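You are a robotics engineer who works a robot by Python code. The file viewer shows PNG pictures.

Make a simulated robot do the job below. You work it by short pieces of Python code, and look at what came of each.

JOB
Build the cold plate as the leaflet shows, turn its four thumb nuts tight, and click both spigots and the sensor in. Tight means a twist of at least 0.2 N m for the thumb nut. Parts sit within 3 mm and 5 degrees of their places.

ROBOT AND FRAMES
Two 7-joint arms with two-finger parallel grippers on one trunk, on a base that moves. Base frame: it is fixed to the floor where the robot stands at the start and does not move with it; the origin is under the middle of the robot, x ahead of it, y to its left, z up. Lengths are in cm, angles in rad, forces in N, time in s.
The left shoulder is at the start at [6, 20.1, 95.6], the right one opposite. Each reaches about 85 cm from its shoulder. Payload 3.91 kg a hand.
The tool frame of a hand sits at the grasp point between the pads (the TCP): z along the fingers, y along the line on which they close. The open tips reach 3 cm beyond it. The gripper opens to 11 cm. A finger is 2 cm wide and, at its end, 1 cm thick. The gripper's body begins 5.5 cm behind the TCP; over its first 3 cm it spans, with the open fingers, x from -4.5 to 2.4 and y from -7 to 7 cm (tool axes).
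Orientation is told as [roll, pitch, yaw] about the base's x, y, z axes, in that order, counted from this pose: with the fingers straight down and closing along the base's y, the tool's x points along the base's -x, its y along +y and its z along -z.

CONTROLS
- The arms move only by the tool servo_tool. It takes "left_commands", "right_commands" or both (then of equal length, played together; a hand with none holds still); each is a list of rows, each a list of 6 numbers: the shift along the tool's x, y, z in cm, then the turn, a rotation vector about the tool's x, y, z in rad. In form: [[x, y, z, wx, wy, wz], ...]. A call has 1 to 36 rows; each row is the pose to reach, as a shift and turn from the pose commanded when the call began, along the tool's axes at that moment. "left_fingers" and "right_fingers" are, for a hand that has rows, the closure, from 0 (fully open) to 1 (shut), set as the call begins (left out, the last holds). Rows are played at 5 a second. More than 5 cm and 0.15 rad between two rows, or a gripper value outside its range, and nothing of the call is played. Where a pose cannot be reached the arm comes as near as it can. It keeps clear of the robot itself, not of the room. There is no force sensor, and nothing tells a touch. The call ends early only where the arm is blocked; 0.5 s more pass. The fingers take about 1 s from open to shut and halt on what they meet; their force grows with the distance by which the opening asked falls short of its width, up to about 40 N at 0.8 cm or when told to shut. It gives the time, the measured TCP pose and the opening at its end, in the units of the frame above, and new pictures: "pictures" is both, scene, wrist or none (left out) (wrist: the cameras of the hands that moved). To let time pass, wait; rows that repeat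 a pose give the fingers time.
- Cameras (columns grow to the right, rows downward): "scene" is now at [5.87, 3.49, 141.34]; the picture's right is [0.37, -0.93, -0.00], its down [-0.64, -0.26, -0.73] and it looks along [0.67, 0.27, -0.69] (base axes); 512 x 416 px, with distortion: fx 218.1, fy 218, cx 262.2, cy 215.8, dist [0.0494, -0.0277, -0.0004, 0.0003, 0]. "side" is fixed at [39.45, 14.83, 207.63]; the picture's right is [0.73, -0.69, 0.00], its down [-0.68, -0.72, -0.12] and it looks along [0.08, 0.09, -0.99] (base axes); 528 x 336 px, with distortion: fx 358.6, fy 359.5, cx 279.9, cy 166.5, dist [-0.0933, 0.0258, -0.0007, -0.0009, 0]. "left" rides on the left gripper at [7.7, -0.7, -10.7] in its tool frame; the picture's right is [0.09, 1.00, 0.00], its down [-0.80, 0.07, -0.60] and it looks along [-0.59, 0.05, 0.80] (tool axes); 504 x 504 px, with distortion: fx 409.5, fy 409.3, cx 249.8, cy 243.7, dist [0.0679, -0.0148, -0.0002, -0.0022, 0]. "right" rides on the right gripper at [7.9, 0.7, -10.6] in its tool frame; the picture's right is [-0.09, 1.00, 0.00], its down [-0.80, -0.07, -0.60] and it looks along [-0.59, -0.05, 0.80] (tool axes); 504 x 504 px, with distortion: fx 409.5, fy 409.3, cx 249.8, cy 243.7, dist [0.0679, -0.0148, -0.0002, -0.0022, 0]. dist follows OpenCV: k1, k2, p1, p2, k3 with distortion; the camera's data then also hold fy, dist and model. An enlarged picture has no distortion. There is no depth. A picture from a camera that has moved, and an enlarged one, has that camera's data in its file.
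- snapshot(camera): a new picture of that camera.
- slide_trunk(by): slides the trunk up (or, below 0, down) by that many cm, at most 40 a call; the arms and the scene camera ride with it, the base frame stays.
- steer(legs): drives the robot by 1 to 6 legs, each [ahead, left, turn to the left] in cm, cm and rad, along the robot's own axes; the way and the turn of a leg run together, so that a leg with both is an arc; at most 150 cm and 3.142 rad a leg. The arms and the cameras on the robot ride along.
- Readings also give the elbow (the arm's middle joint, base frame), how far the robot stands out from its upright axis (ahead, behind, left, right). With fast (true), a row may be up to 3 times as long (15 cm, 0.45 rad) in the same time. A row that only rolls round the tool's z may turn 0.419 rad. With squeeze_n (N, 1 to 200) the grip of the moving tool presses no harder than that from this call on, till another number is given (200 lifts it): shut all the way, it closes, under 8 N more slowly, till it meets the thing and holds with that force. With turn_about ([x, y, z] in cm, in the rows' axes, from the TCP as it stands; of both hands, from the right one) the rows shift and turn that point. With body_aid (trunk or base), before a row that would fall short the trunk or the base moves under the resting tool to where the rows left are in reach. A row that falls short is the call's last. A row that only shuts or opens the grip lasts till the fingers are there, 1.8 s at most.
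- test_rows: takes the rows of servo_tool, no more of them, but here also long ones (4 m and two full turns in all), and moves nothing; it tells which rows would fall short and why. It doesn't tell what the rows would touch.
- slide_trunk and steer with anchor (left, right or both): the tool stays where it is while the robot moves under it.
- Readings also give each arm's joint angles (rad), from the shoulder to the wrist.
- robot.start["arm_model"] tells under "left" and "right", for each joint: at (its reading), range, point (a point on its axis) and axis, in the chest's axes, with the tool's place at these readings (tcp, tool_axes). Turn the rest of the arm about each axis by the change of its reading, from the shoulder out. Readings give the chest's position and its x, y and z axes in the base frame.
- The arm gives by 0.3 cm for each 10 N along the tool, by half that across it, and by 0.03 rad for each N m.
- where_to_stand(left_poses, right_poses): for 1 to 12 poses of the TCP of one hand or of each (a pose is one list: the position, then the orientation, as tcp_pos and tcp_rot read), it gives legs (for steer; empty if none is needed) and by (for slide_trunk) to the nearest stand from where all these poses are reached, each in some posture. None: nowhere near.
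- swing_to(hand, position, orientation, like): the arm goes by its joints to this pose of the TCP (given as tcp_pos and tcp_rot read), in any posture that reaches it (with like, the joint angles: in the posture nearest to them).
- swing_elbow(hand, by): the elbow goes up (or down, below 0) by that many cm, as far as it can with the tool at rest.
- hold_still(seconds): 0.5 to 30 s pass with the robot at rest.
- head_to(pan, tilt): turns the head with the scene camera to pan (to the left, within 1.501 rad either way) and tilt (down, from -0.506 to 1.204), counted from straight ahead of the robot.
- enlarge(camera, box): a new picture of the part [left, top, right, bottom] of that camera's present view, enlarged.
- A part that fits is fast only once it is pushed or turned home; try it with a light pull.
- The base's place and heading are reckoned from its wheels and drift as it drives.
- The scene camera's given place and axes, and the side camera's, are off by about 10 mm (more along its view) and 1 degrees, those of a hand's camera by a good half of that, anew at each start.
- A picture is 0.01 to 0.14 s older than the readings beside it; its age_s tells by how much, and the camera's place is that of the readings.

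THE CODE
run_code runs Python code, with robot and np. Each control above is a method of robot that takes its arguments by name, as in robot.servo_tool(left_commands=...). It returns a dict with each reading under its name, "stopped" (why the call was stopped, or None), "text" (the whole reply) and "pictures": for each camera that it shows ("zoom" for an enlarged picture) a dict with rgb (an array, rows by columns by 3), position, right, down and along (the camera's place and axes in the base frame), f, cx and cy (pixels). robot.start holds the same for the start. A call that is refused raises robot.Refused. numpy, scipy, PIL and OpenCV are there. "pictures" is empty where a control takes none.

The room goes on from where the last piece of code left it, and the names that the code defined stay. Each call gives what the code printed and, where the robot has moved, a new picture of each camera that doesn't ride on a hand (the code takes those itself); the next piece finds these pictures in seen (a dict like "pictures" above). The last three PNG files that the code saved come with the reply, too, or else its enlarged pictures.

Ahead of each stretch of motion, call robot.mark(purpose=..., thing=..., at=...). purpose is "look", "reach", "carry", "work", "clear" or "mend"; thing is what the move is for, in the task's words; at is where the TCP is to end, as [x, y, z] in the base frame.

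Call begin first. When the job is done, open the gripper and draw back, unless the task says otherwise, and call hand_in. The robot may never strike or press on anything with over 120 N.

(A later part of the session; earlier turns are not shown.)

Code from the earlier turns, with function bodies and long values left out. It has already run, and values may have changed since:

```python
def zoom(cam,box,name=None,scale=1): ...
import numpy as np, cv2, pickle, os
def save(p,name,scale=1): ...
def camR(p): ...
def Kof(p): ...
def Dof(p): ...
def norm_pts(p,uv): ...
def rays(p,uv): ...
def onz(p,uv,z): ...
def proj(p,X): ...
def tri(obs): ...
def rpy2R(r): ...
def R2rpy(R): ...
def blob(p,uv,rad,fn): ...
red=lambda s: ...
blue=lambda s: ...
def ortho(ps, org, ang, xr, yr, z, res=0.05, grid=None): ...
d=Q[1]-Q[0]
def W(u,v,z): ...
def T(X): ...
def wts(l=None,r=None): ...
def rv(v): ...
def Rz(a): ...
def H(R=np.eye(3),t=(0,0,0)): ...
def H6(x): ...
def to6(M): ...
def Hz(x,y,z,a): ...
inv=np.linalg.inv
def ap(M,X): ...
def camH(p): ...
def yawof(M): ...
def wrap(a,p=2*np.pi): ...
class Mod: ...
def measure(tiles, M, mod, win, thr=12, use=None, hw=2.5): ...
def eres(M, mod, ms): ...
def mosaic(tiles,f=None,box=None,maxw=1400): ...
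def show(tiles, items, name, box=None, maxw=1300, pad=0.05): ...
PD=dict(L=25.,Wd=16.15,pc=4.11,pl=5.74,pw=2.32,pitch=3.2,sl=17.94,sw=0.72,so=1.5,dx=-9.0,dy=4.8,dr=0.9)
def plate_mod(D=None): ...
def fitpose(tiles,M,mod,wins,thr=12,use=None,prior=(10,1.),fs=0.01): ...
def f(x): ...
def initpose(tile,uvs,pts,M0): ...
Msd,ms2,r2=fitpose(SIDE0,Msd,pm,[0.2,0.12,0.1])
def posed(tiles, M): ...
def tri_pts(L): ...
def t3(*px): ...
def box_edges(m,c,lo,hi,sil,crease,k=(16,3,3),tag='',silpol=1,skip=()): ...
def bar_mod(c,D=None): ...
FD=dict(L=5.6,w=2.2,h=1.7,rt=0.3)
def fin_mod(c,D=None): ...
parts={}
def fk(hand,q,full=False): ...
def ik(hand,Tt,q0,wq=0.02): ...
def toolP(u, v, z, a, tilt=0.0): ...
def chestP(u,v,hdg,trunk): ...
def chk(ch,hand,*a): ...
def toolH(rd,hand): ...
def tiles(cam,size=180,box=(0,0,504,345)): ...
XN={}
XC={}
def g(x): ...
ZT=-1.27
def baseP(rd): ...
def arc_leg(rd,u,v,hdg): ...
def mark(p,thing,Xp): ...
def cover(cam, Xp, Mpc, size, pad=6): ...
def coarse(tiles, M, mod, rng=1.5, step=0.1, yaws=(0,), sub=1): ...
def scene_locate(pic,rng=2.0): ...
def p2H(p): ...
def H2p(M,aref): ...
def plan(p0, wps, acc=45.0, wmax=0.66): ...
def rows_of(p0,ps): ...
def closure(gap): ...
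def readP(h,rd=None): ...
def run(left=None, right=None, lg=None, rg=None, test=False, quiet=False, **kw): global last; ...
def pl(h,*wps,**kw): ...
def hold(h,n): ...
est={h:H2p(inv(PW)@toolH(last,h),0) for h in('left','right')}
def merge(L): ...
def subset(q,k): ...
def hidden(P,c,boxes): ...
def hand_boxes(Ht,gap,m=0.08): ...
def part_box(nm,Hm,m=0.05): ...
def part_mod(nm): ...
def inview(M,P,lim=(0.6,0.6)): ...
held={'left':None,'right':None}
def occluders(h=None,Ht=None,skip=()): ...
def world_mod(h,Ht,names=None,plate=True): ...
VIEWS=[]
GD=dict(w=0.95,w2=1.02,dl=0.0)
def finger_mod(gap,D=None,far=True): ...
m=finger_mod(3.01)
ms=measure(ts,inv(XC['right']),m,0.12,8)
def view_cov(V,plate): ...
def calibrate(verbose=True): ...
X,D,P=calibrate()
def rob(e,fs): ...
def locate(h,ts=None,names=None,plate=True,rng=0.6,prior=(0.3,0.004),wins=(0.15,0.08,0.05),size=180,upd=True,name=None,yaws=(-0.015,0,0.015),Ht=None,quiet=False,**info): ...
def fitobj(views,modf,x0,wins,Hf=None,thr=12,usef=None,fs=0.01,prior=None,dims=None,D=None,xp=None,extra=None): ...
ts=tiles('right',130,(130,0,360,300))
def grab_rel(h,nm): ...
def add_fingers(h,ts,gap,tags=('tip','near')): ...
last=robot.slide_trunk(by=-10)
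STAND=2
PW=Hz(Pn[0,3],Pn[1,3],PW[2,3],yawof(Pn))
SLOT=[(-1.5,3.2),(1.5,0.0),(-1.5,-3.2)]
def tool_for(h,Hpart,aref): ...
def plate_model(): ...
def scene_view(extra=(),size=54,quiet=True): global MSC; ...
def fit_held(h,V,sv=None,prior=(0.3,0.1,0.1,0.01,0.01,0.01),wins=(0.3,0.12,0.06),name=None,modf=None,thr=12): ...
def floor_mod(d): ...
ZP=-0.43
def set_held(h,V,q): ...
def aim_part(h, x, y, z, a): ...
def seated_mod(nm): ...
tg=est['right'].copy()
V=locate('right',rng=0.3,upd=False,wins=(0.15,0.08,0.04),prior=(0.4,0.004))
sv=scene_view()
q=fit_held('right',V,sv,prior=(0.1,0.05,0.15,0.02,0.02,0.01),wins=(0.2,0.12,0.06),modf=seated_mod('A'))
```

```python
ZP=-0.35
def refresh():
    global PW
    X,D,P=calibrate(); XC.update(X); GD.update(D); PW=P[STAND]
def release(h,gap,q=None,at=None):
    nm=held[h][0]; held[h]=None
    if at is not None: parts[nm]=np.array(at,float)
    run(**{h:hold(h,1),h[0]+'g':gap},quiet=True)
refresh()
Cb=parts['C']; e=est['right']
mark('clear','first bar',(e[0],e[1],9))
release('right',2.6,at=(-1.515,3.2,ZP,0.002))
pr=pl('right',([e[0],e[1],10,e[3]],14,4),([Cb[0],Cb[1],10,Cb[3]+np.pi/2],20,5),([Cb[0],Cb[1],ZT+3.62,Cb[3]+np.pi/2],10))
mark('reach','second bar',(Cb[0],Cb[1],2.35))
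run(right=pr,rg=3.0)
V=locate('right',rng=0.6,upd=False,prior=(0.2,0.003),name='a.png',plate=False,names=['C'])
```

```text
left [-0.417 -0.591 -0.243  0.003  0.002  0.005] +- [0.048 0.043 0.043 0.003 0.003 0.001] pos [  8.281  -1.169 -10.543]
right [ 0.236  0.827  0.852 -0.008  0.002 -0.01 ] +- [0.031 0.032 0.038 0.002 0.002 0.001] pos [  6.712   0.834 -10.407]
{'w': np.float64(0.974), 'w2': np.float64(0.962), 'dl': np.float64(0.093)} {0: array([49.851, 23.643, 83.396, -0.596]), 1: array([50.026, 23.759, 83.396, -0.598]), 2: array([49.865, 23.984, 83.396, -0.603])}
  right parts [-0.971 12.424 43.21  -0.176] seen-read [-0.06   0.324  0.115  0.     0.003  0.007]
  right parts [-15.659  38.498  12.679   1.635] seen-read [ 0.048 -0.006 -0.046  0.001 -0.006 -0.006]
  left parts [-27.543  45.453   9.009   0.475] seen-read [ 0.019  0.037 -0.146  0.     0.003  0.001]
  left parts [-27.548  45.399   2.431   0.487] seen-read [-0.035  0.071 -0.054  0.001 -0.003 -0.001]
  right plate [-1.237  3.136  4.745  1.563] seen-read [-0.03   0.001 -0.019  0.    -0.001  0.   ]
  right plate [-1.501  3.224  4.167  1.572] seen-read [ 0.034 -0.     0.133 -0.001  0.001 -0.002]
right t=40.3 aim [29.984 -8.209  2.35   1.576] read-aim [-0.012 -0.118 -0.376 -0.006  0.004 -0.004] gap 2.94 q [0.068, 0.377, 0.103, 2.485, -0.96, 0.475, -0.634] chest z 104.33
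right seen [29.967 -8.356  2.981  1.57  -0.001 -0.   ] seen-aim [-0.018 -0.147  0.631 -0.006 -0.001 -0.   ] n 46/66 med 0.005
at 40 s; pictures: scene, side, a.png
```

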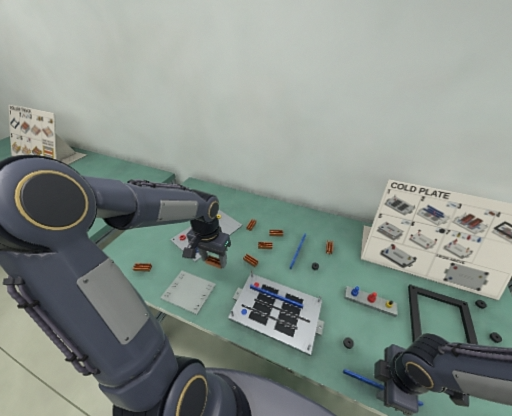

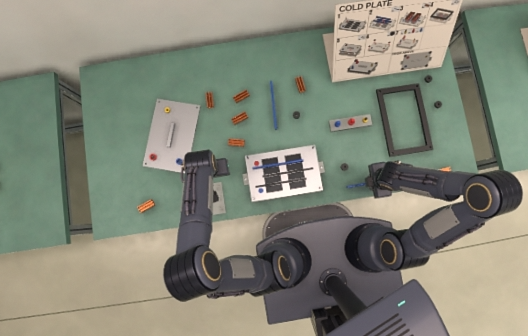

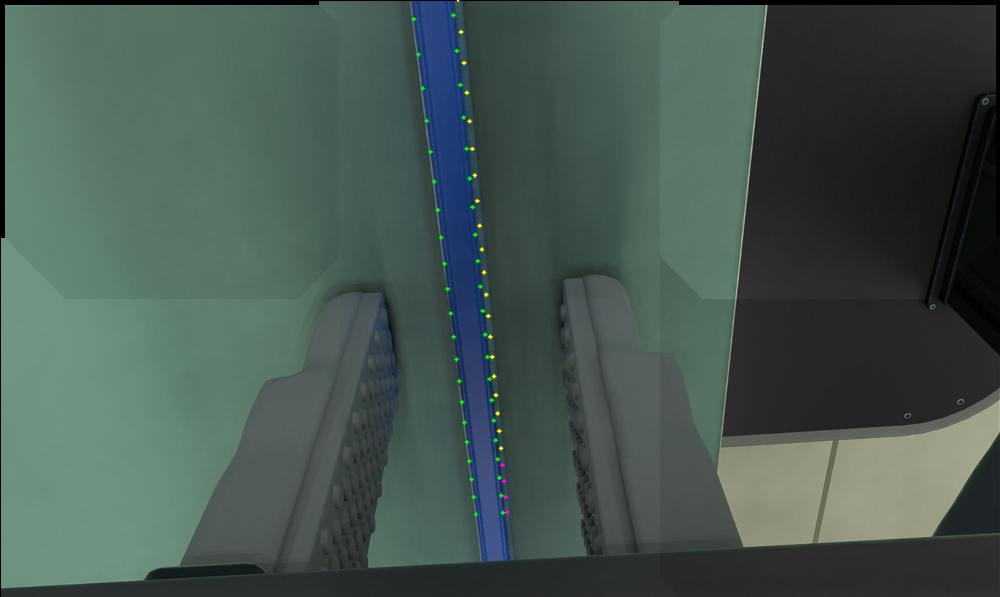

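```python
for Vv in VIEWS:
    if 'camnom' in Vv and Vv['stand']==2:
        h=Vv['h'];a=H2p(inv(Vv['M'])@inv(XC[h]),Vv['aim'][3]);b=H2p(inv(PW)@toolH(Vv['rd'],h),a[3]);c=H2p(inv(PW)@Vv['camnom']@inv(XN[h]),a[3])
        rd=Vv['rd'];ch=H(np.array(rd['chest axes']).T,rd['chest position']);d=H2p(inv(PW)@ch@fk(h,rd[h+'_joint angles']),a[3])
        print(a[:3],'tcp',(b-a)[:4],'pic',(c-a)[:4],'fk',(d-a)[:4],rd['chest position'][2])
m=Mod().seg((15,-13,ZT),(45,-13,ZT),(0,-1,0),'grn',60).done()
ts=cover('side',[(-10,-13,ZT),(20,-13,ZT)],Msd,88); m0=Mod().seg((-10,-13,ZT),(20,-13,ZT),(0,-1,0),'grn',40).done()
ms=measure(ts,Msd,m0,0.4,8); Hc=inv(Msd); d=np.c_[ms[1],np.ones(len(ms[0]))]@Hc[:3,:3].T; X=Hc[:3,3]+d*((ZT-Hc[2,3])/d[:,2])[:,None]; print(np.polyfit(X[:,0],X[:,1],1),len(X))
for z in (1.9,2.1,2.35,2.6):
    p=V['p'].copy(); p[2]=z; Vz=locate('right',ts=V['ts'],Ht=p2H(p),rng=0,upd=False,prior=(0.02,0.001),plate=False,names=['C'],quiet=True)
    M=Vz['M']; ms=measure(V['ts'],M,m,0.6,8); Hc=inv(M); d=np.c_[ms[1],np.ones(len(ms[0]))]@Hc[:3,:3].T; X=Hc[:3,3]+d*((ZT-Hc[2,3])/d[:,2])[:,None]
    print(Vz['p'],np.polyval(np.polyfit(X[:,0],X[:,1],1),30),len(X))
save(np.zeros((8,8,3),np.uint8),'a.png')
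```

```text
Traceback (most recent call last):
  File "code35", line 3, in <module>
    if 'camnom' in Vv and Vv['stand']==2:
                          ~~^^^^^^^^^
KeyError: 'stand'
at 40 s; pictures: none, as the robot has not moved
```

```python
for Vv in VIEWS:
    if 'camnom' in Vv and Vv.get('stand')==2:
        h=Vv['h'];a=H2p(inv(Vv['M'])@inv(XC[h]),Vv['aim'][3]);b=H2p(inv(PW)@toolH(Vv['rd'],h),a[3]);c=H2p(inv(PW)@Vv['camnom']@inv(XN[h]),a[3])
        rd=Vv['rd'];ch=H(np.array(rd['chest axes']).T,rd['chest position']);d=H2p(inv(PW)@ch@fk(h,rd[h+'_joint angles']),a[3])
        print(a[:3],'tcp',(b-a)[:4],'pic',(c-a)[:4],'fk',(d-a)[:4],rd['chest position'][2])
m=Mod().seg((15,-13,ZT),(45,-13,ZT),(0,-1,0),'grn',60).done()
ts=cover('side',[(-10,-13,ZT),(20,-13,ZT)],Msd,88); m0=Mod().seg((-10,-13,ZT),(20,-13,ZT),(0,-1,0),'grn',40).done()
ms=measure(ts,Msd,m0,0.4,8); Hc=inv(Msd); d=np.c_[ms[1],np.ones(len(ms[0]))]@Hc[:3,:3].T; X=Hc[:3,3]+d*((ZT-Hc[2,3])/d[:,2])[:,None]; print(np.polyfit(X[:,0],X[:,1],1),len(X))
for z in (1.9,2.1,2.35,2.6):
    p=V['p'].copy(); p[2]=z; Vz=locate('right',ts=V['ts'],Ht=p2H(p),rng=0,upd=False,prior=(0.02,0.001),plate=False,names=['C'],quiet=True)
    M=Vz['M']; ms=measure(V['ts'],M,m,0.6,8); Hc=inv(M); d=np.c_[ms[1],np.ones(len(ms[0]))]@Hc[:3,:3].T; X=Hc[:3,3]+d*((ZT-Hc[2,3])/d[:,2])[:,None]
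    print(Vz['p'],np.polyval(np.polyfit(X[:,0],X[:,1],1),30),len(X))
def nopic(): save(np.zeros((8,8,3),np.uint8),'a.png')
nopic()
```

```text
[-1.237  3.136  4.745] tcp [ 0.03  -0.001  0.019 -0.   ] pic [-0.077  0.074 -0.077 -0.001] fk [-0.023 -0.156  0.041  0.   ] 104.48
[-1.501  3.224  4.167] tcp [-0.034  0.    -0.133  0.001] pic [ 0.052  0.163 -0.078 -0.002] fk [ 0.049 -0.107 -0.    -0.002] 104.48
[-1.554  3.221  3.66 ] tcp [ 0.061 -0.04  -0.115  0.001] pic [ 0.121  0.123  0.038 -0.004] fk [ 0.018 -0.163  0.012  0.   ] 104.49
[-1.557  3.214  3.653] tcp [ 0.069 -0.042 -0.118 -0.001] pic [-0.069  0.062  0.029 -0.003] fk [ 0.046 -0.101  0.026 -0.003] 104.49
[29.967 -8.356  2.981] tcp [ 0.006  0.029 -1.007  0.   ] pic [-0.076  0.136 -0.881 -0.003] fk [ 0.016 -0.101 -0.948 -0.002] 104.33
[ -0.    -12.967] 40
[29.966 -8.32   1.903  1.584 -0.001 -0.   ] -12.857535599388608 19
[29.966 -8.322  2.104  1.583 -0.001 -0.   ] -12.914240123802811 19
[29.966 -8.324  2.361  1.573 -0.001 -0.   ] -12.986307229307627 20
[29.966 -8.336  2.613  1.572 -0.001 -0.   ] -13.067986276255258 20
at 40 s; pictures: a.png
```

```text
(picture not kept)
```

```python
VIEWS.pop()
e=est['right'].copy(); e[1]=-8.325; e[2]=2.2; e[3]=1.572; est['right']=e
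tg=np.r_[Cb[0],Cb[1],2.35,Cb[3]+np.pi/2,e[4:]]
run(right=[tg]*4,rg=0,squeeze_n=30)
grab_rel('right','C')
tg=aim_part('right',*SLOT[1],0.6,0); e=est['right']
pr=pl('right',([e[0],e[1],10,e[3]],14,4),([tg[0]+1.5,tg[1],10,tg[3]],20,4),(tg,10))
mark('carry','second bar',(tg[0],tg[1],3.3))
run(right=pr)
V=locate('right',rng=0.6,upd=False,wins=(0.15,0.08,0.04),cal='plate',prior=(0.5,0.01))
sv=scene_view(quiet=False)
q=fit_held('right',V,sv,prior=(0.4,0.1,0.25,0.02,0.02,0.01),name=['a.png','b.png'])
```

```text
right t=41.7 aim [29.984 -8.209  2.35   1.576] read-aim [-0.034 -0.121 -0.236  0.002  0.008 -0.005] gap 0.48 q [0.073, 0.372, 0.11, 2.482, -0.951, 0.478, -0.653] chest z 104.33
right t=45.0 aim [1.5   0.    4.22  1.571] read-aim [-0.002  0.056  0.014 -0.001  0.009 -0.002] gap 0.48 q [-0.525, 0.915, 0.318, 1.777, -0.698, 0.859, -0.251] chest z 104.4
right seen [ 1.452  0.016  4.241  1.571  0.008 -0.002] seen-aim [-0.048  0.016  0.021  0.     0.008 -0.002] n 134/167 med 0.004
scene shift [-0.    -0.019  0.053 -0.    -0.    -0.   ] 291 0.008894758120037257
C in hand moved by [ 0.035  0.002  0.102 -0.014  0.004  0.004] +- [0.007 0.008 0.018 0.003 0.005 0.002] [24, 74] med 0.005 
  at [ 1.481  0.046  0.723 -0.006  0.005  0.005]
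at 45 s; pictures: scene, side, a.png, b.png
```

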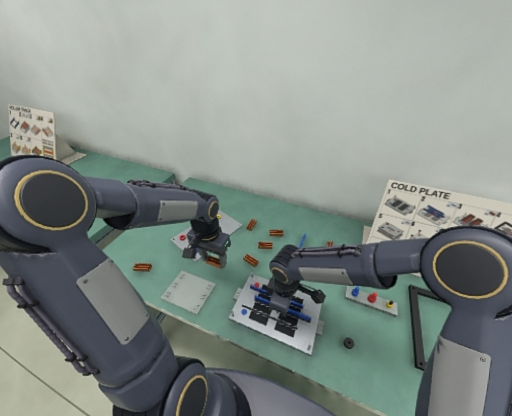

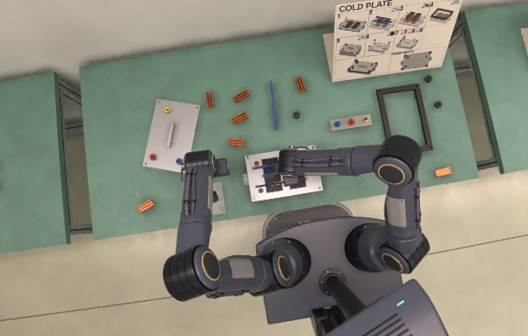

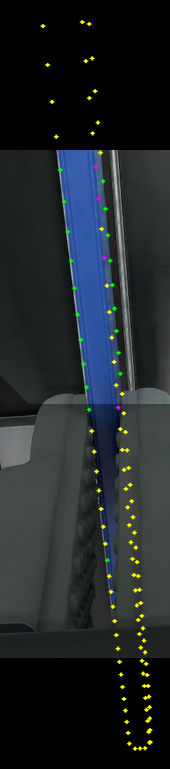

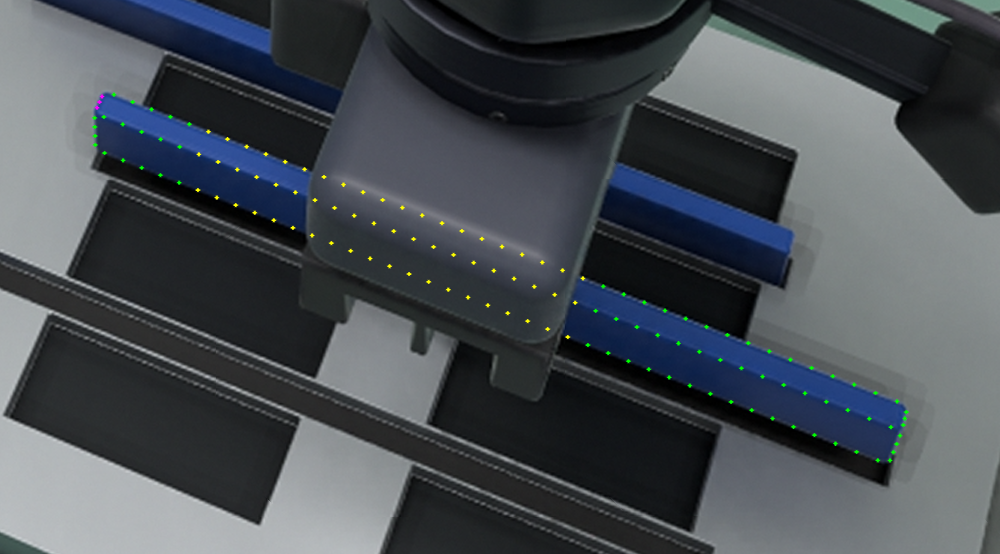

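```python
def seat(h,V,q,x,y,a,zs,press=0.08,zmid=0.3):
    set_held(h,V,q); e=est[h]
    t1=aim_part(h,x,y,zmid,a); t2=aim_part(h,x,y,zs-press,a)
    run(**{h:pl(h,(t1,4,0.15),(t2,2.5),acc=12)})
def check_seat(h,name='a.png',which=1):
    V=locate(h,rng=0.25,upd=False,wins=(0.12,0.06,0.04),prior=(0.4,0.004))
    sv=scene_view()
    q=fit_held(h,V,sv,prior=(0.1,0.05,0.15,0.02,0.02,0.01),wins=(0.2,0.12,0.06),modf=seated_mod(held[h][0]))
    if which: show(sv[0],[q['items'][1]],name,'auto',800,0.03)
    else: show(V['ts'],[q['items'][0]],name,maxw=800)
    return V,q
seat('right',V,q,*SLOT[1],0,ZP)
V,q=check_seat('right')
```

```text
right t=46.0 aim [ 1.471 -0.03   3.088  1.566] read-aim [ 0.076 -0.002  0.066  0.003  0.001  0.002] gap 0.48 q [-0.529, 0.937, 0.304, 1.78, -0.71, 0.836, -0.239] chest z 104.41
right seen [ 1.441 -0.038  3.233  1.571  0.008 -0.001] seen-aim [-0.029 -0.007  0.144  0.005  0.     0.   ] n 116/146 med 0.004
C in hand moved by [ 0.    -0.037  0.013 -0.02   0.003  0.001] +- [0.006 0.021 0.02  0.013 0.005 0.002] [12, 52] med 0.005 
  at [ 1.472 -0.044 -0.273 -0.026  0.008  0.006]
at 46 s; pictures: scene, side, a.png
```

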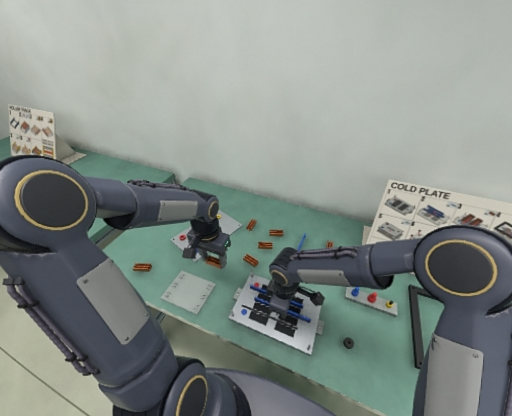

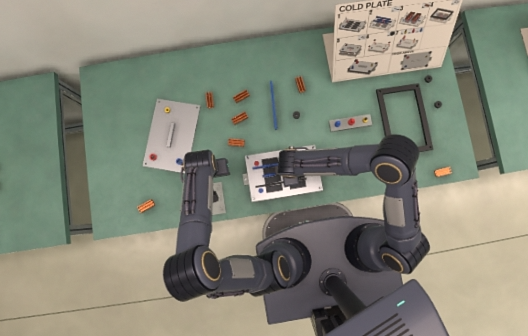

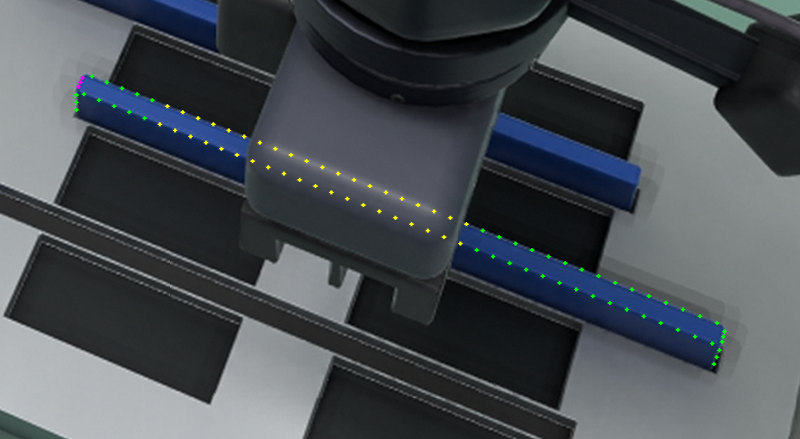

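```python
Bb=parts['B']; e=est['right']
mark('clear','second bar',(e[0],e[1],9))
release('right',2.4,at=(1.48,-0.02,ZP,0.004))
aB=Bb[3]-np.pi/2
pr=pl('right',([e[0],e[1],9.5,e[3]],14,3),([Bb[0],Bb[1],9.5,aB],20,4),([Bb[0],Bb[1],ZT+3.72,aB],10))
run(right=pr,test=True)
mark('reach','third bar',(Bb[0],Bb[1],2.45))
run(right=pr,rg=3.0)
V=locate('right',rng=0.6,upd=False,prior=(0.1,0.003),name='a.png',plate=False)
```

```text
test: every row is in reach
right t=51.8 aim [ 0.274 24.642  2.45  -0.055] read-aim [ 0.032 -0.051 -0.166 -0.002  0.001  0.007] gap 2.97 q [-0.48, 1.405, 0.014, 0.632, -0.335, 1.293, 0.665] chest z 104.52
right seen [ 0.155 24.634  2.355 -0.056  0.006 -0.   ] seen-aim [-0.119 -0.009 -0.095 -0.001  0.006 -0.   ] n 69/74 med 0.007
at 52 s; pictures: scene, side, a.png
```

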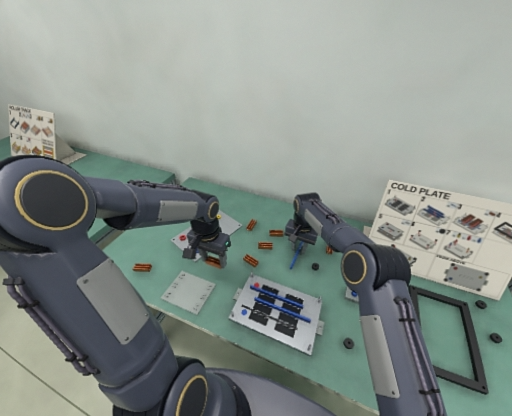

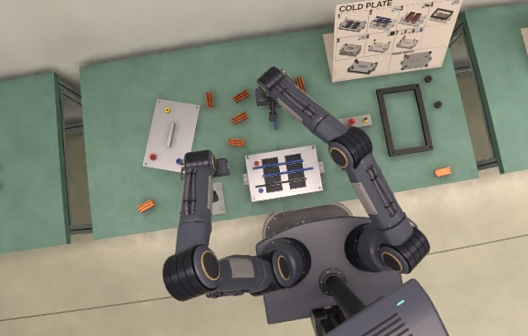

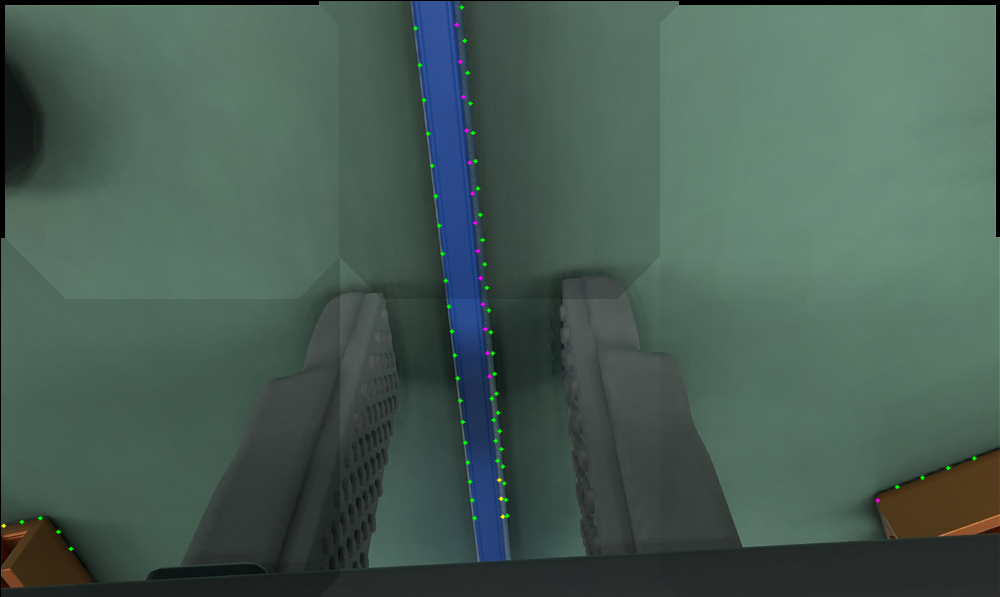

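```python
est['right']=V['p'].copy()
tg=np.r_[Bb[0],Bb[1],2.45,aB,0,0]
run(right=[tg]*4,rg=0,squeeze_n=30)
grab_rel('right','B')
tg=aim_part('right',*SLOT[2],0.6,0); e=est['right']
if tg[3]<0: tg[3]+=np.pi
print(tg)
pr=pl('right',([e[0],e[1],10,e[3]],14,3),([tg[0],tg[1]+1,10,tg[3]],20,3.5),(tg,10))
mark('carry','third bar',(tg[0],tg[1],3.3))
run(right=pr)
V=locate('right',rng=0.6,upd=False,wins=(0.15,0.08,0.04),cal='plate',prior=(0.5,0.01),name='a.png')
sv=scene_view(quiet=False)
q=fit_held('right',V,sv,prior=(0.4,0.1,0.25,0.02,0.02,0.01))
show(sv[0],[q['items'][1]],'b.png','auto',800,0.03)
```

```text
right t=53.1 aim [ 0.274 24.642  2.45  -0.055] read-aim [ 0.024 -0.093 -0.006 -0.002 -0.007  0.006] gap 0.51 q [-0.476, 1.393, 0.016, 0.651, -0.332, 1.279, 0.665] chest z 104.52
[-1.5   -3.2    4.32   1.571  0.     0.   ]
right t=57.3 aim [-1.5   -3.2    4.32   1.571] read-aim [ 0.106 -0.109  0.214  0.001  0.001 -0.003] gap 0.46 q [-0.602, 0.941, 0.347, 1.78, -0.686, 0.866, -0.157] chest z 104.46
right seen [-1.363 -3.386  4.451  1.569  0.01   0.001] seen-aim [ 0.137 -0.186  0.131 -0.002  0.01   0.001] n 146/201 med 0.010
scene shift [ 0.041 -0.003 -0.012  0.001  0.     0.   ] 196 0.010654406774368286
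B in hand moved by [ 0.023 -0.008  0.142  0.018 -0.005  0.002] +- [0.007 0.008 0.023 0.004 0.004 0.002] [23, 73] med 0.008 
  at [-1.382 -3.342  0.873 -0.006 -0.013 -3.141]
at 57 s; pictures: scene, side, a.png, b.png
```

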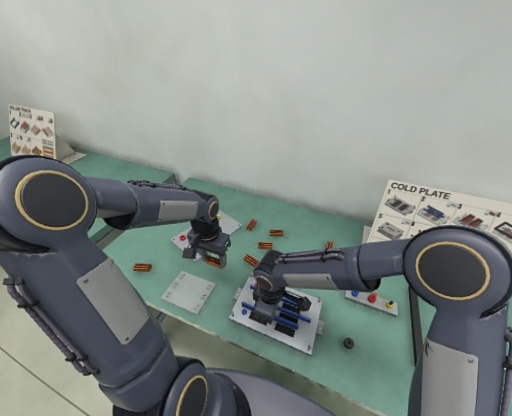

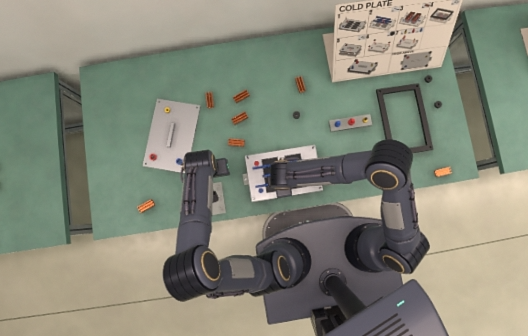

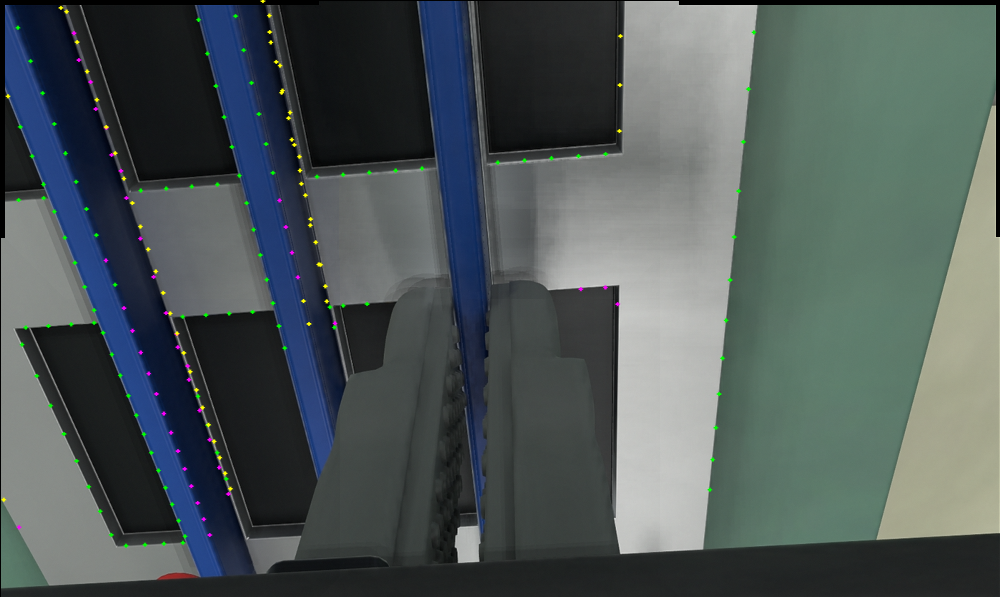

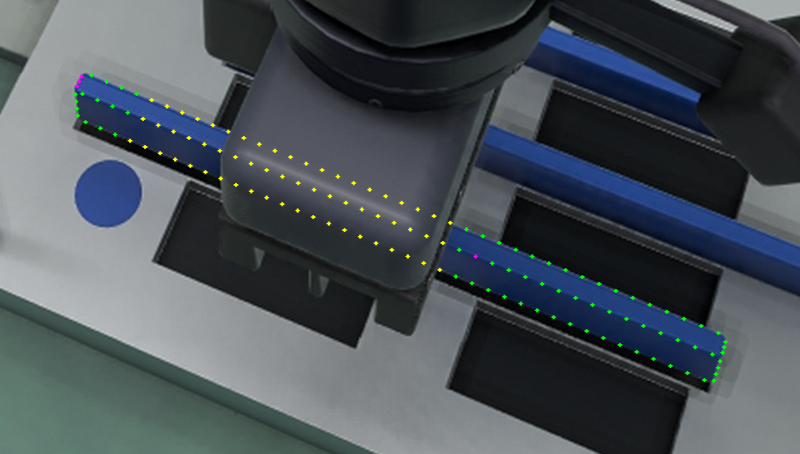

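```python
V0=VIEWS.pop()
V=locate('right',ts=V0['ts'],names=[],rng=0.4,upd=False,wins=(0.15,0.08,0.04),cal='plate',prior=(0.5,0.01),name='a.png'); VIEWS.append(V)
q=fit_held('right',V,sv,prior=(0.4,0.1,0.25,0.02,0.02,0.01))
```

```text
right seen [-1.327 -3.292  4.521  1.572 -0.003 -0.004] seen-aim [ 0.173 -0.092  0.201  0.001 -0.003 -0.004] n 93/95 med 0.003
B in hand moved by [ 0.056 -0.011 -0.058  0.009 -0.013  0.004] +- [0.007 0.008 0.021 0.003 0.004 0.002] [22, 73] med 0.005 
  at [-1.397 -3.293  0.743 -0.027 -0.02  -3.136]
at 57 s; pictures: a.png
```

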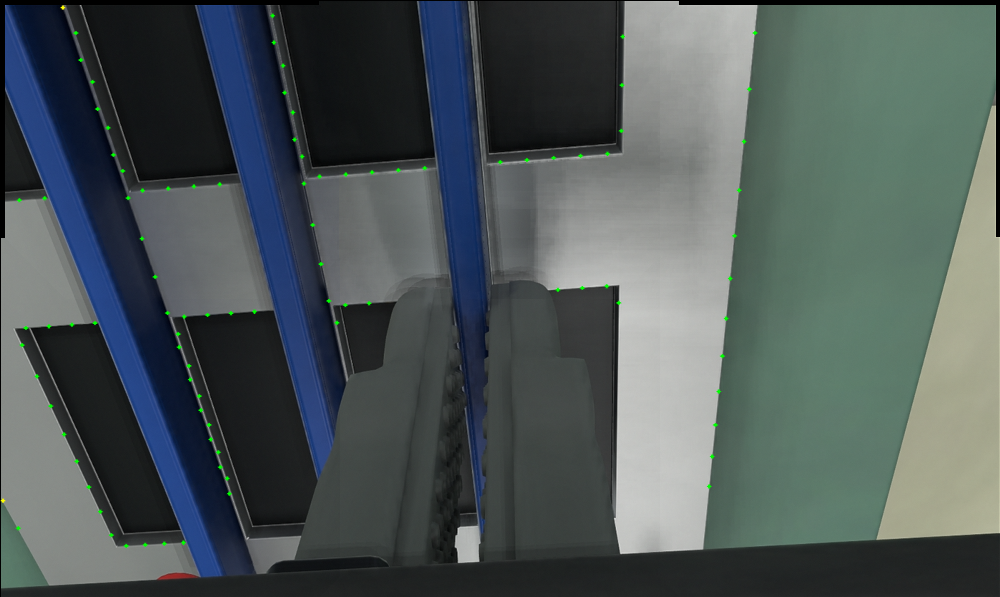

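```python
def tilt_of(Hm): return Hm[:3,2][:2]
def seat(h,V,q,x,y,a,zs,press=0.1,zmid=0.3,level=0.0,**kw):
    set_held(h,V,q); e=est[h].copy()
    if level:
        Hp=p2H(e)@held[h][1]; w=np.cross(Hp[:3,2],[0,0,1])*level; T_=p2H(e); T_[:3,:3]=rv(w)@T_[:3,:3]; est[h]=H2p(T_,e[3]); print('levelling by',w)
    t1=aim_part(h,x,y,zmid,a); t2=aim_part(h,x,y,zs-press,a); est[h]=e
    run(**{h:pl(h,(t1,4,0.15),(t2,2.5),acc=12)},**kw)
def check_seat(h,name='a.png',which=1):
    V=locate(h,rng=0.25,upd=False,wins=(0.12,0.06,0.04),prior=(0.4,0.004),names=[])
    sv=scene_view()
    q=fit_held(h,V,sv,prior=(0.1,0.05,0.15,0.02,0.02,0.01),wins=(0.2,0.12,0.06),modf=seated_mod(held[h][0])); print('  tilt',tilt_of(q['H']),'yaw',wrap(yawof(q['H']),np.pi))
    if which: show(sv[0],[q['items'][1]],name,'auto',800,0.03)
    else: show(V['ts'],[q['items'][0]],name,maxw=800)
    return V,q
seat('right',V,q,*SLOT[2],0,ZP,level=0.6)
V,q=check_seat('right')
```

```text
levelling by [ 0.008 -0.01   0.   ]
right t=58.4 aim [-1.468 -3.227  3.328  1.566] read-aim [ 0.112  0.005  0.176  0.003  0.003 -0.   ] gap 0.46 q [-0.618, 0.965, 0.328, 1.777, -0.705, 0.845, -0.136] chest z 104.48
right seen [-1.485 -3.224  3.48   1.571  0.006  0.004] seen-aim [-0.016  0.003  0.152  0.004  0.002 -0.002] n 85/89 med 0.002
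B in hand moved by [-0.001  0.036  0.005  0.022  0.001 -0.001] +- [0.006 0.021 0.021 0.014 0.004 0.002] [9, 52] med 0.006 
  at [-1.523 -3.224 -0.293 -0.013 -0.039 -3.138]
  tilt [0.008 0.025] yaw 0.003650775158177577
at 58 s; pictures: scene, side, a.png
```

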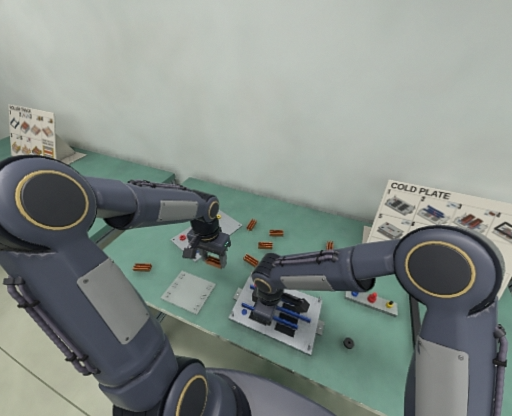

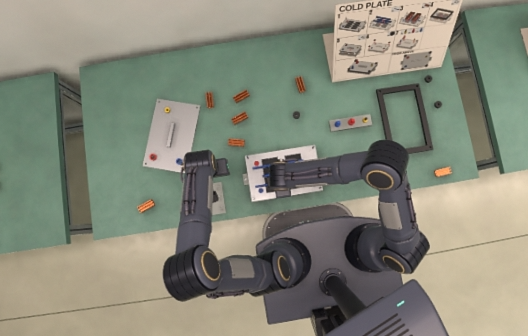

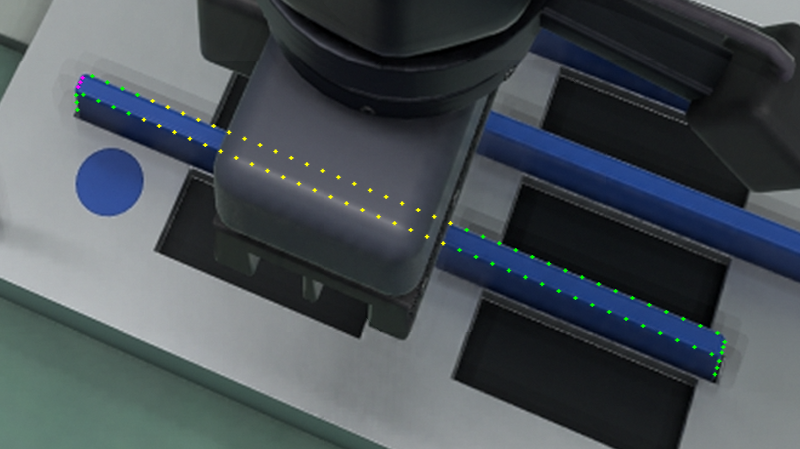

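```python
lib15=r'''
def fin_mod(c,D=None):
    D=D or FD;m=Mod();L,w,h,rt=D['L'],D['w'],D['h'],D['rt']
    for i,y in enumerate((-(w-rt)/2,0,(w-rt)/2)):
        m.rect(0,y,L,rt,h,1,'r',(10,2),'r%d'%i)
    if abs(c[1])>w/2+0.5:
        s=np.sign(c[1]); m.seg((-L/2,s*w/2,0),(L/2,s*w/2,0),(0,s,-1),'rg',10,'bot')
        for e in(-1,1):
            if e*c[0]<L/2: m.seg((e*L/2,s*w/2,0.25),(e*L/2,s*w/2,h),(e,s,0),'rg',6,'ver')
    if abs(c[0])>L/2+0.5:
        s=np.sign(c[0]); m.seg((s*L/2,-w/2,0),(s*L/2,w/2,0),(s,0,-1),'rg',5,'bote')
    return m.done()
def fit_held(h,V,sv=None,prior=(0.3,0.1,0.1,0.01,0.01,0.01),wins=(0.3,0.12,0.06),name=None,modf=None,thr=12):
    nm,G=held[h];H0=V['T']@G;views=[(V['ts'],V['M'])]+([sv] if sv else [])
    B=[part_box(k,Hz(*v)) for k,v in parts.items()]+hand_boxes(V['T'],last[h+'_finger_gap'],-0.1 if nm[0]=='F' else 0.08)
    def usef(M,m,i):
        Hp=inv(views[i][1])@M;P=ap(Hp,m.P);return ~hidden(P,inv(views[i][1])[:3,3],B)&((P[:,2]>0.05)|(np.abs(P[:,0])>13)|(np.abs(P[:,1])>8.5))
    q=fitobj(views,modf or part_mod(nm),np.zeros(6),wins,Hf=lambda x:H0@H6(x),usef=usef,prior=prior,thr=thr)
    print(nm,'in hand moved by',q['x'],'+-',q['sd'][:3],q['n'],'med %.3f'%q['med'],'\n  at',q['H'][:3,3],'yaw %.4f'%wrap(yawof(q['H']),np.pi),'tilt',q['H'][:2,2],'in tool',(inv(V['T'])@q['H'])[:3,3])
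    if name:
        for i,(t,M) in enumerate(views): show(t,[q['items'][i]],name[i],'auto',1000,0.03)
    return q
'''
open('lib.py','a').write(lib15); exec(lib15)
FD['L']=5.575
LV=[Vv for Vv in VIEWS if Vv['h']=='left' and Vv.get('stand')==1]
for Vv in LV:
    q1=fitobj([(Vv['ts'],Vv['M'])],fin_mod,[-27.574,45.379,ZT,0.484],[0.1,0.05],dims=['w','h','rt'],D=FD); print(q1['x'],{k:round(v,3) for k,v in q1['D'].items()},q1['n'],q1['med'])
show(Vv['ts'],q1['items'],'a.png','auto',900)
POCK={(i,j):(sx*PD['pc'],(1.5-i)*3.2) for i in range(4) for j,sx in enumerate((-1,1))}
F=parts['F6']
for a in (F[3],F[3]-np.pi):
    print(robot.test_rows(right_commands=rows_of(est['right'],[np.r_[-1.5,-3.2,10,1.57,0,0],np.r_[10,5,10,0,0,0],np.r_[F[0],F[1],8,a,0,0],np.r_[F[0],F[1],2.4,a,0,0]]))['text'])
```

```text
[-27.583  45.398  -1.323   0.484] {'L': 5.575, 'w': np.float64(2.193), 'h': np.float64(1.666), 'rt': np.float64(0.296)} [94] 0.0018275303452751214
[-27.586  45.397  -1.302   0.484] {'L': 5.575, 'w': np.float64(2.199), 'h': np.float64(1.66), 'rt': np.float64(0.303)} [94] 0.00162431932452316
[-27.584  45.416  -1.337   0.484] {'L': 5.575, 'w': np.float64(2.199), 'h': np.float64(1.672), 'rt': np.float64(0.304)} [94] 0.0016823803644150604
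every row is in reach
every row is in reach
at 58 s; pictures: scene, side, a.png
```

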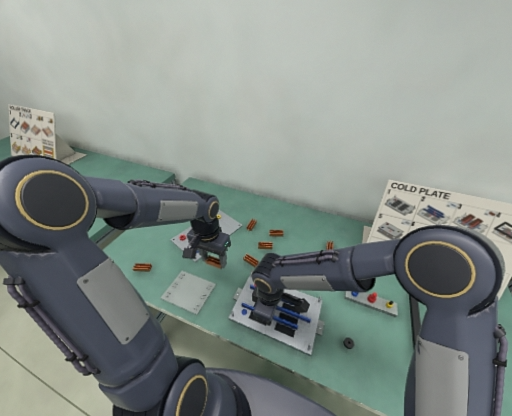

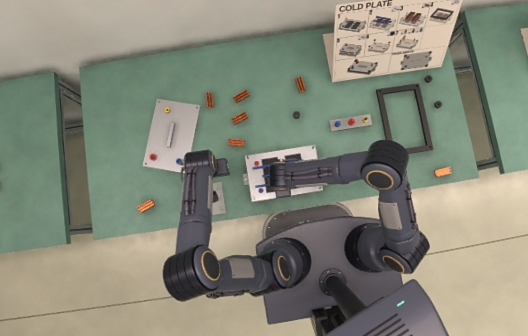

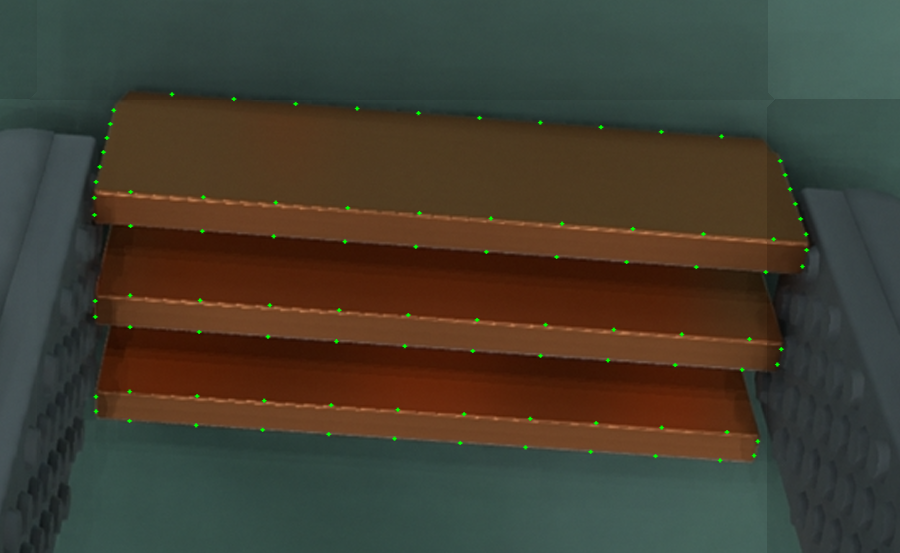

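```python
FD.update(L=5.572,w=2.198,h=1.665,rt=0.3); ZG=ZT+3.7
def to_grasp(h,nm,a,zc=9.5,via=None):
    F=parts[nm]; e=est[h]; w=[]
    if e[2]<zc-1.5: w.append(([e[0],e[1],zc,e[3]],14,3.2))
    if via: w+=via
    w+=[([F[0],F[1],zc,a],20,3.5),([F[0],F[1],ZG,a],10)]
    return pl(h,*w)
def to_pocket(h,ij,zc=10,zh=1.7):
    e=est[h].copy(); est[h]=np.r_[e[:3],e[3],0,0]; tg=aim_part(h,*POCK[ij],zh,0); est[h]=e
    tg[3]=wrap(tg[3],np.pi) if abs(tg[3])>1.6 else tg[3]
    if abs(wrap(tg[3]-e[3],2*np.pi))>1.6 or True:
        Hp=p2H(tg)@held[h][1]; tg[:3]+=np.r_[POCK[ij],zh]-Hp[:3,3]
    w=[]
    if e[2]<zc-1.5: w.append(([e[0],e[1],zc,e[3]],14,3.2))
    return pl(h,*w,([tg[0],tg[1],zc,tg[3]],20,2.5),(tg,10)),tg
def look_pocket(h,name=None,rng=0.6):
    V=locate(h,names=[],rng=rng,upd=False,wins=(0.15,0.08,0.04),cal='plate',prior=(0.5,0.01))
    q=fit_held(h,V,None,prior=(0.1,0.15,0.15,0.03,0.01,0.01),wins=(0.2,0.1,0.05))
    if name: show(V['ts'],[(V['M'],V['mod'],V['ms']),q['items'][0]],name,maxw=900)
    return V,q
def look_fin(h,nm,name=None):
    return locate(h,names=[nm],plate=False,rng=0.6,upd=False,wins=(0.15,0.08,0.05),prior=(0.4,0.004),name=name,yaws=(-0.03,-0.015,0,0.015,0.03))
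e=est['right']
mark('clear','third bar',(e[0],e[1],9))
release('right',2.4,at=(-1.51,-3.21,ZP,0.002))
F=parts['F8']
pr=to_grasp('right','F8',F[3])
pf,tg=to_pocket('left',(0,0),zc=11); pf=hold('left',8)+pf
print(len(pr),len(pf),tg); run(left=pf,right=pr,test=True)
mark('carry','first fin block',(tg[0],tg[1],3.4))
# the fingers of the right hand widen once they are above the bars
run(left=pf[:4],right=pr[:4],quiet=True) if False else None
print(np.array(pr)[:5,:3])
nopic()
```

```text
21 17 [-4.103  4.717  5.443  0.003  0.     0.   ]
test: every row is in reach
[[-1.468 -3.227  4.211]
 [-1.454 -3.228  6.701]
 [ 0.168 -3.379  9.242]
 [ 4.013 -3.735  9.5  ]
 [ 7.957 -4.101  9.5  ]]
at 59 s; pictures: scene, side, a.png
```

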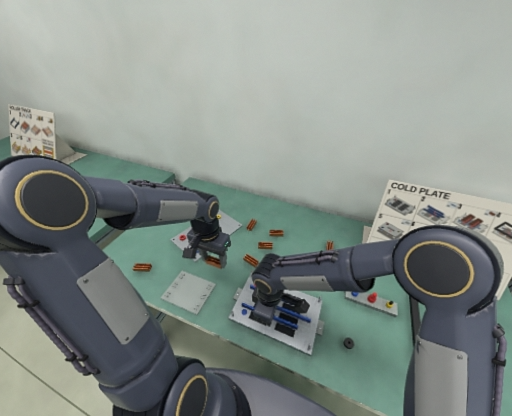

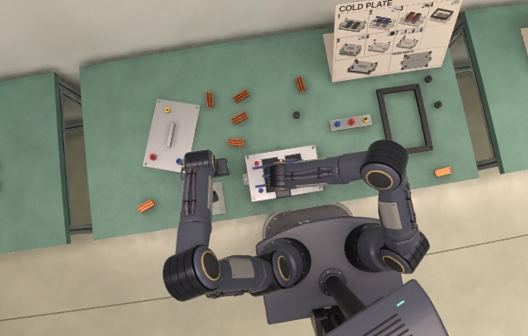

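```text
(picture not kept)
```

```python
e=est['right']
mark('clear','third bar',(e[0],e[1],8.5))
run(right=pl('right',([e[0],e[1],8.5,e[3]],14)),quiet=True)
F=parts['F8']
pr=pl('right',([6,-3.5,10,e[3]-0.15],20,3),([F[0],F[1],9.5,F[3]],20,3.5),([F[0],F[1],ZG,F[3]],10))
pf,tg=to_pocket('left',(0,0),zc=11); pf=hold('left',5)+pf
mark('carry','first fin block',(tg[0],tg[1],3.4))
run(left=pf,right=pr,rg=7.4)
VR=look_fin('right','F8','b.png')
V,q=look_pocket('left','a.png')
```

```text
left t=66.0 aim [-4.103  4.717  5.443  0.003] read-aim [ 0.488  0.062  0.001 -0.004 -0.003  0.   ] gap 5.57 q [-0.215, 0.567, 0.01, 1.998, -0.538, 0.731, 0.654] chest z 104.44
right t=66.0 aim [56.402 -8.592  2.43   0.071] read-aim [ 0.113  0.059 -0.286  0.001 -0.005  0.003] gap 7.42 q [0.55, 0.307, -0.358, 2.056, -0.223, 0.539, -0.77] chest z 104.44
right seen [56.451 -8.391  2.185  0.072 -0.001  0.003] seen-aim [ 0.048  0.201 -0.245  0.001 -0.001  0.003] n 92/94 med 0.003
left seen [-3.706  4.859  5.408  0.002 -0.004  0.003] seen-aim [ 0.397  0.142 -0.035 -0.001 -0.004  0.003] n 123/128 med 0.005
F1 in hand moved by [ 0.009  0.031 -0.044 -0.003 -0.003 -0.002] +- [0.009 0.015 0.02 ] [88] med 0.002 
  at [-3.713  4.961  1.62 ] yaw -0.0034 tilt [0.002 0.008] in tool [-0.114 -0.01   3.787]
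at 66 s; pictures: scene, side, b.png, a.png
```

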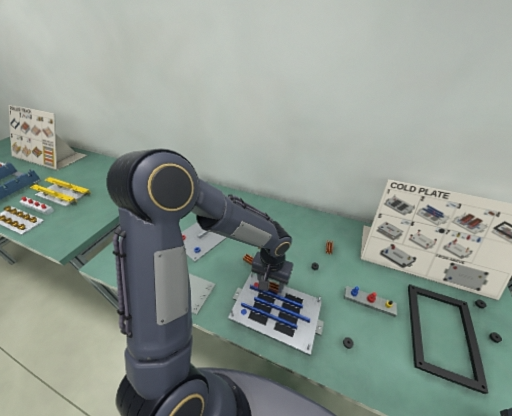

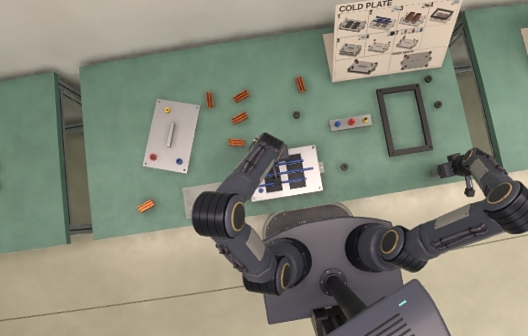

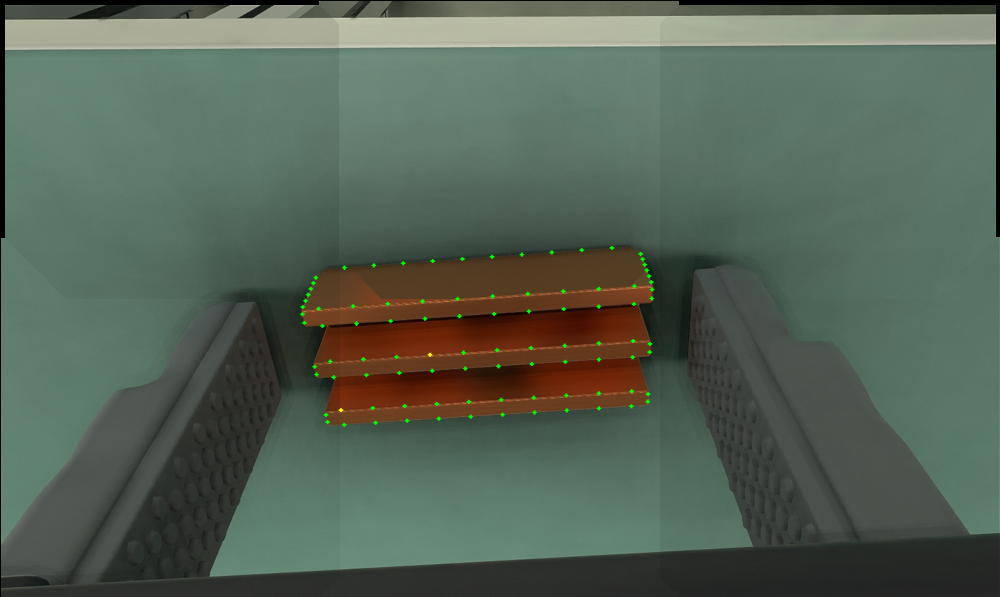

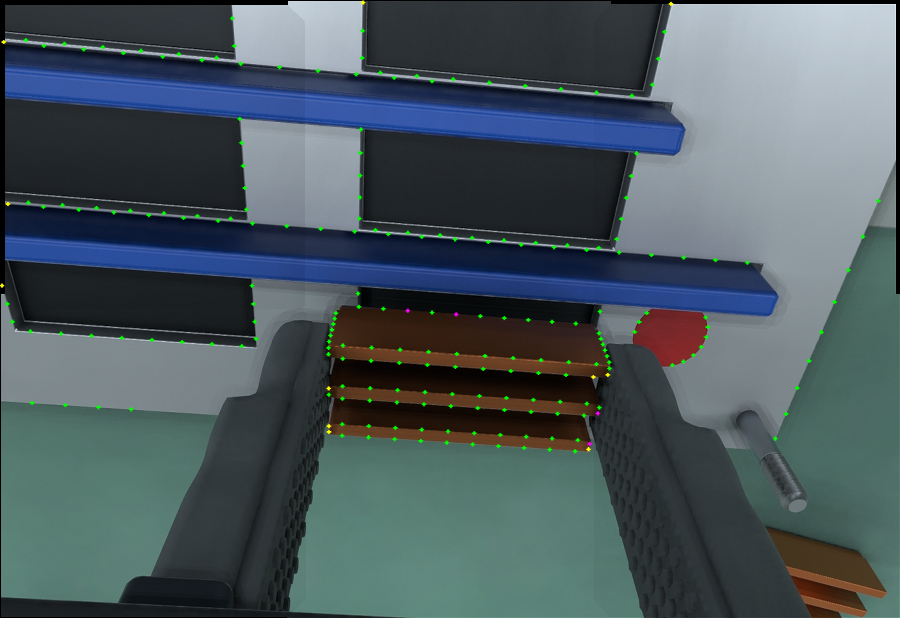

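```python
def seat_rows(h,V,q,xy,zs=None,press=0.12,level=0.0,zmid=1.45):
    zs=ZP if zs is None else zs
    set_held(h,V,q); e=est[h].copy()
    if level:
        Hp=p2H(e)@held[h][1]; w=np.cross(Hp[:3,2],[0,0,1])*level; T_=p2H(e); T_[:3,:3]=rv(w)@T_[:3,:3]; est[h]=H2p(T_,e[3])
    zm=min(zmid,q['H'][2,3]-0.1)
    t1=aim_part(h,*xy,zm,0); t2=aim_part(h,*xy,zs-press,0); est[h]=e
    return pl(h,(t1,4,0.15),(t2,3.5),acc=14)
def close_rows(h,V,nm,n=4):
    est[h]=V['p'].copy(); F=parts[nm]; a=est[h][3]+wrap(F[3]-est[h][3],np.pi)
    return [np.r_[F[0],F[1],ZG,a,0,0]]*n
def check_fin(h,name='a.png'):
    V=locate(h,names=[],rng=0.3,upd=False,wins=(0.12,0.06,0.04),prior=(0.4,0.005))
    q=fit_held(h,V,None,prior=(0.05,0.1,0.15,0.03,0.01,0.01),wins=(0.15,0.08,0.05))
    if name: show(V['ts'],[(V['M'],V['mod'],V['ms']),q['items'][0]],name,maxw=800)
    return V,q
run(left=seat_rows('left',V,q,POCK[0,0]),right=close_rows('right',VR,'F8'),rg=0,squeeze_n=30)
grab_rel('right','F8')
V,q=check_fin('left')
```

```text
left t=67.2 aim [-4.096  4.698  3.318  0.005] read-aim [-0.019 -0.021  0.207 -0.006  0.003 -0.003] gap 5.57 q [-0.204, 0.607, -0.01, 2.014, -0.564, 0.668, 0.661] chest z 104.45
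right t=67.2 aim [56.402 -8.592  2.43   0.071] read-aim [-0.097 -0.182 -0.046  0.    -0.01  -0.004] gap 5.6 q [0.56, 0.295, -0.353, 2.059, -0.215, 0.545, -0.787] chest z 104.45
left seen [-4.142  4.704  3.497  0.002 -0.004  0.003] seen-aim [-0.046  0.006  0.179 -0.003  0.001  0.   ] n 107/110 med 0.005
F1 in hand moved by [ 0.005  0.016 -0.021  0.002 -0.001 -0.   ] +- [0.012 0.018 0.02 ] [68] med 0.001 
  at [-4.142  4.822 -0.312] yaw -0.0037 tilt [-0.     0.007] in tool [-0.13  -0.015  3.808]
at 67 s; pictures: scene, side, a.png
```

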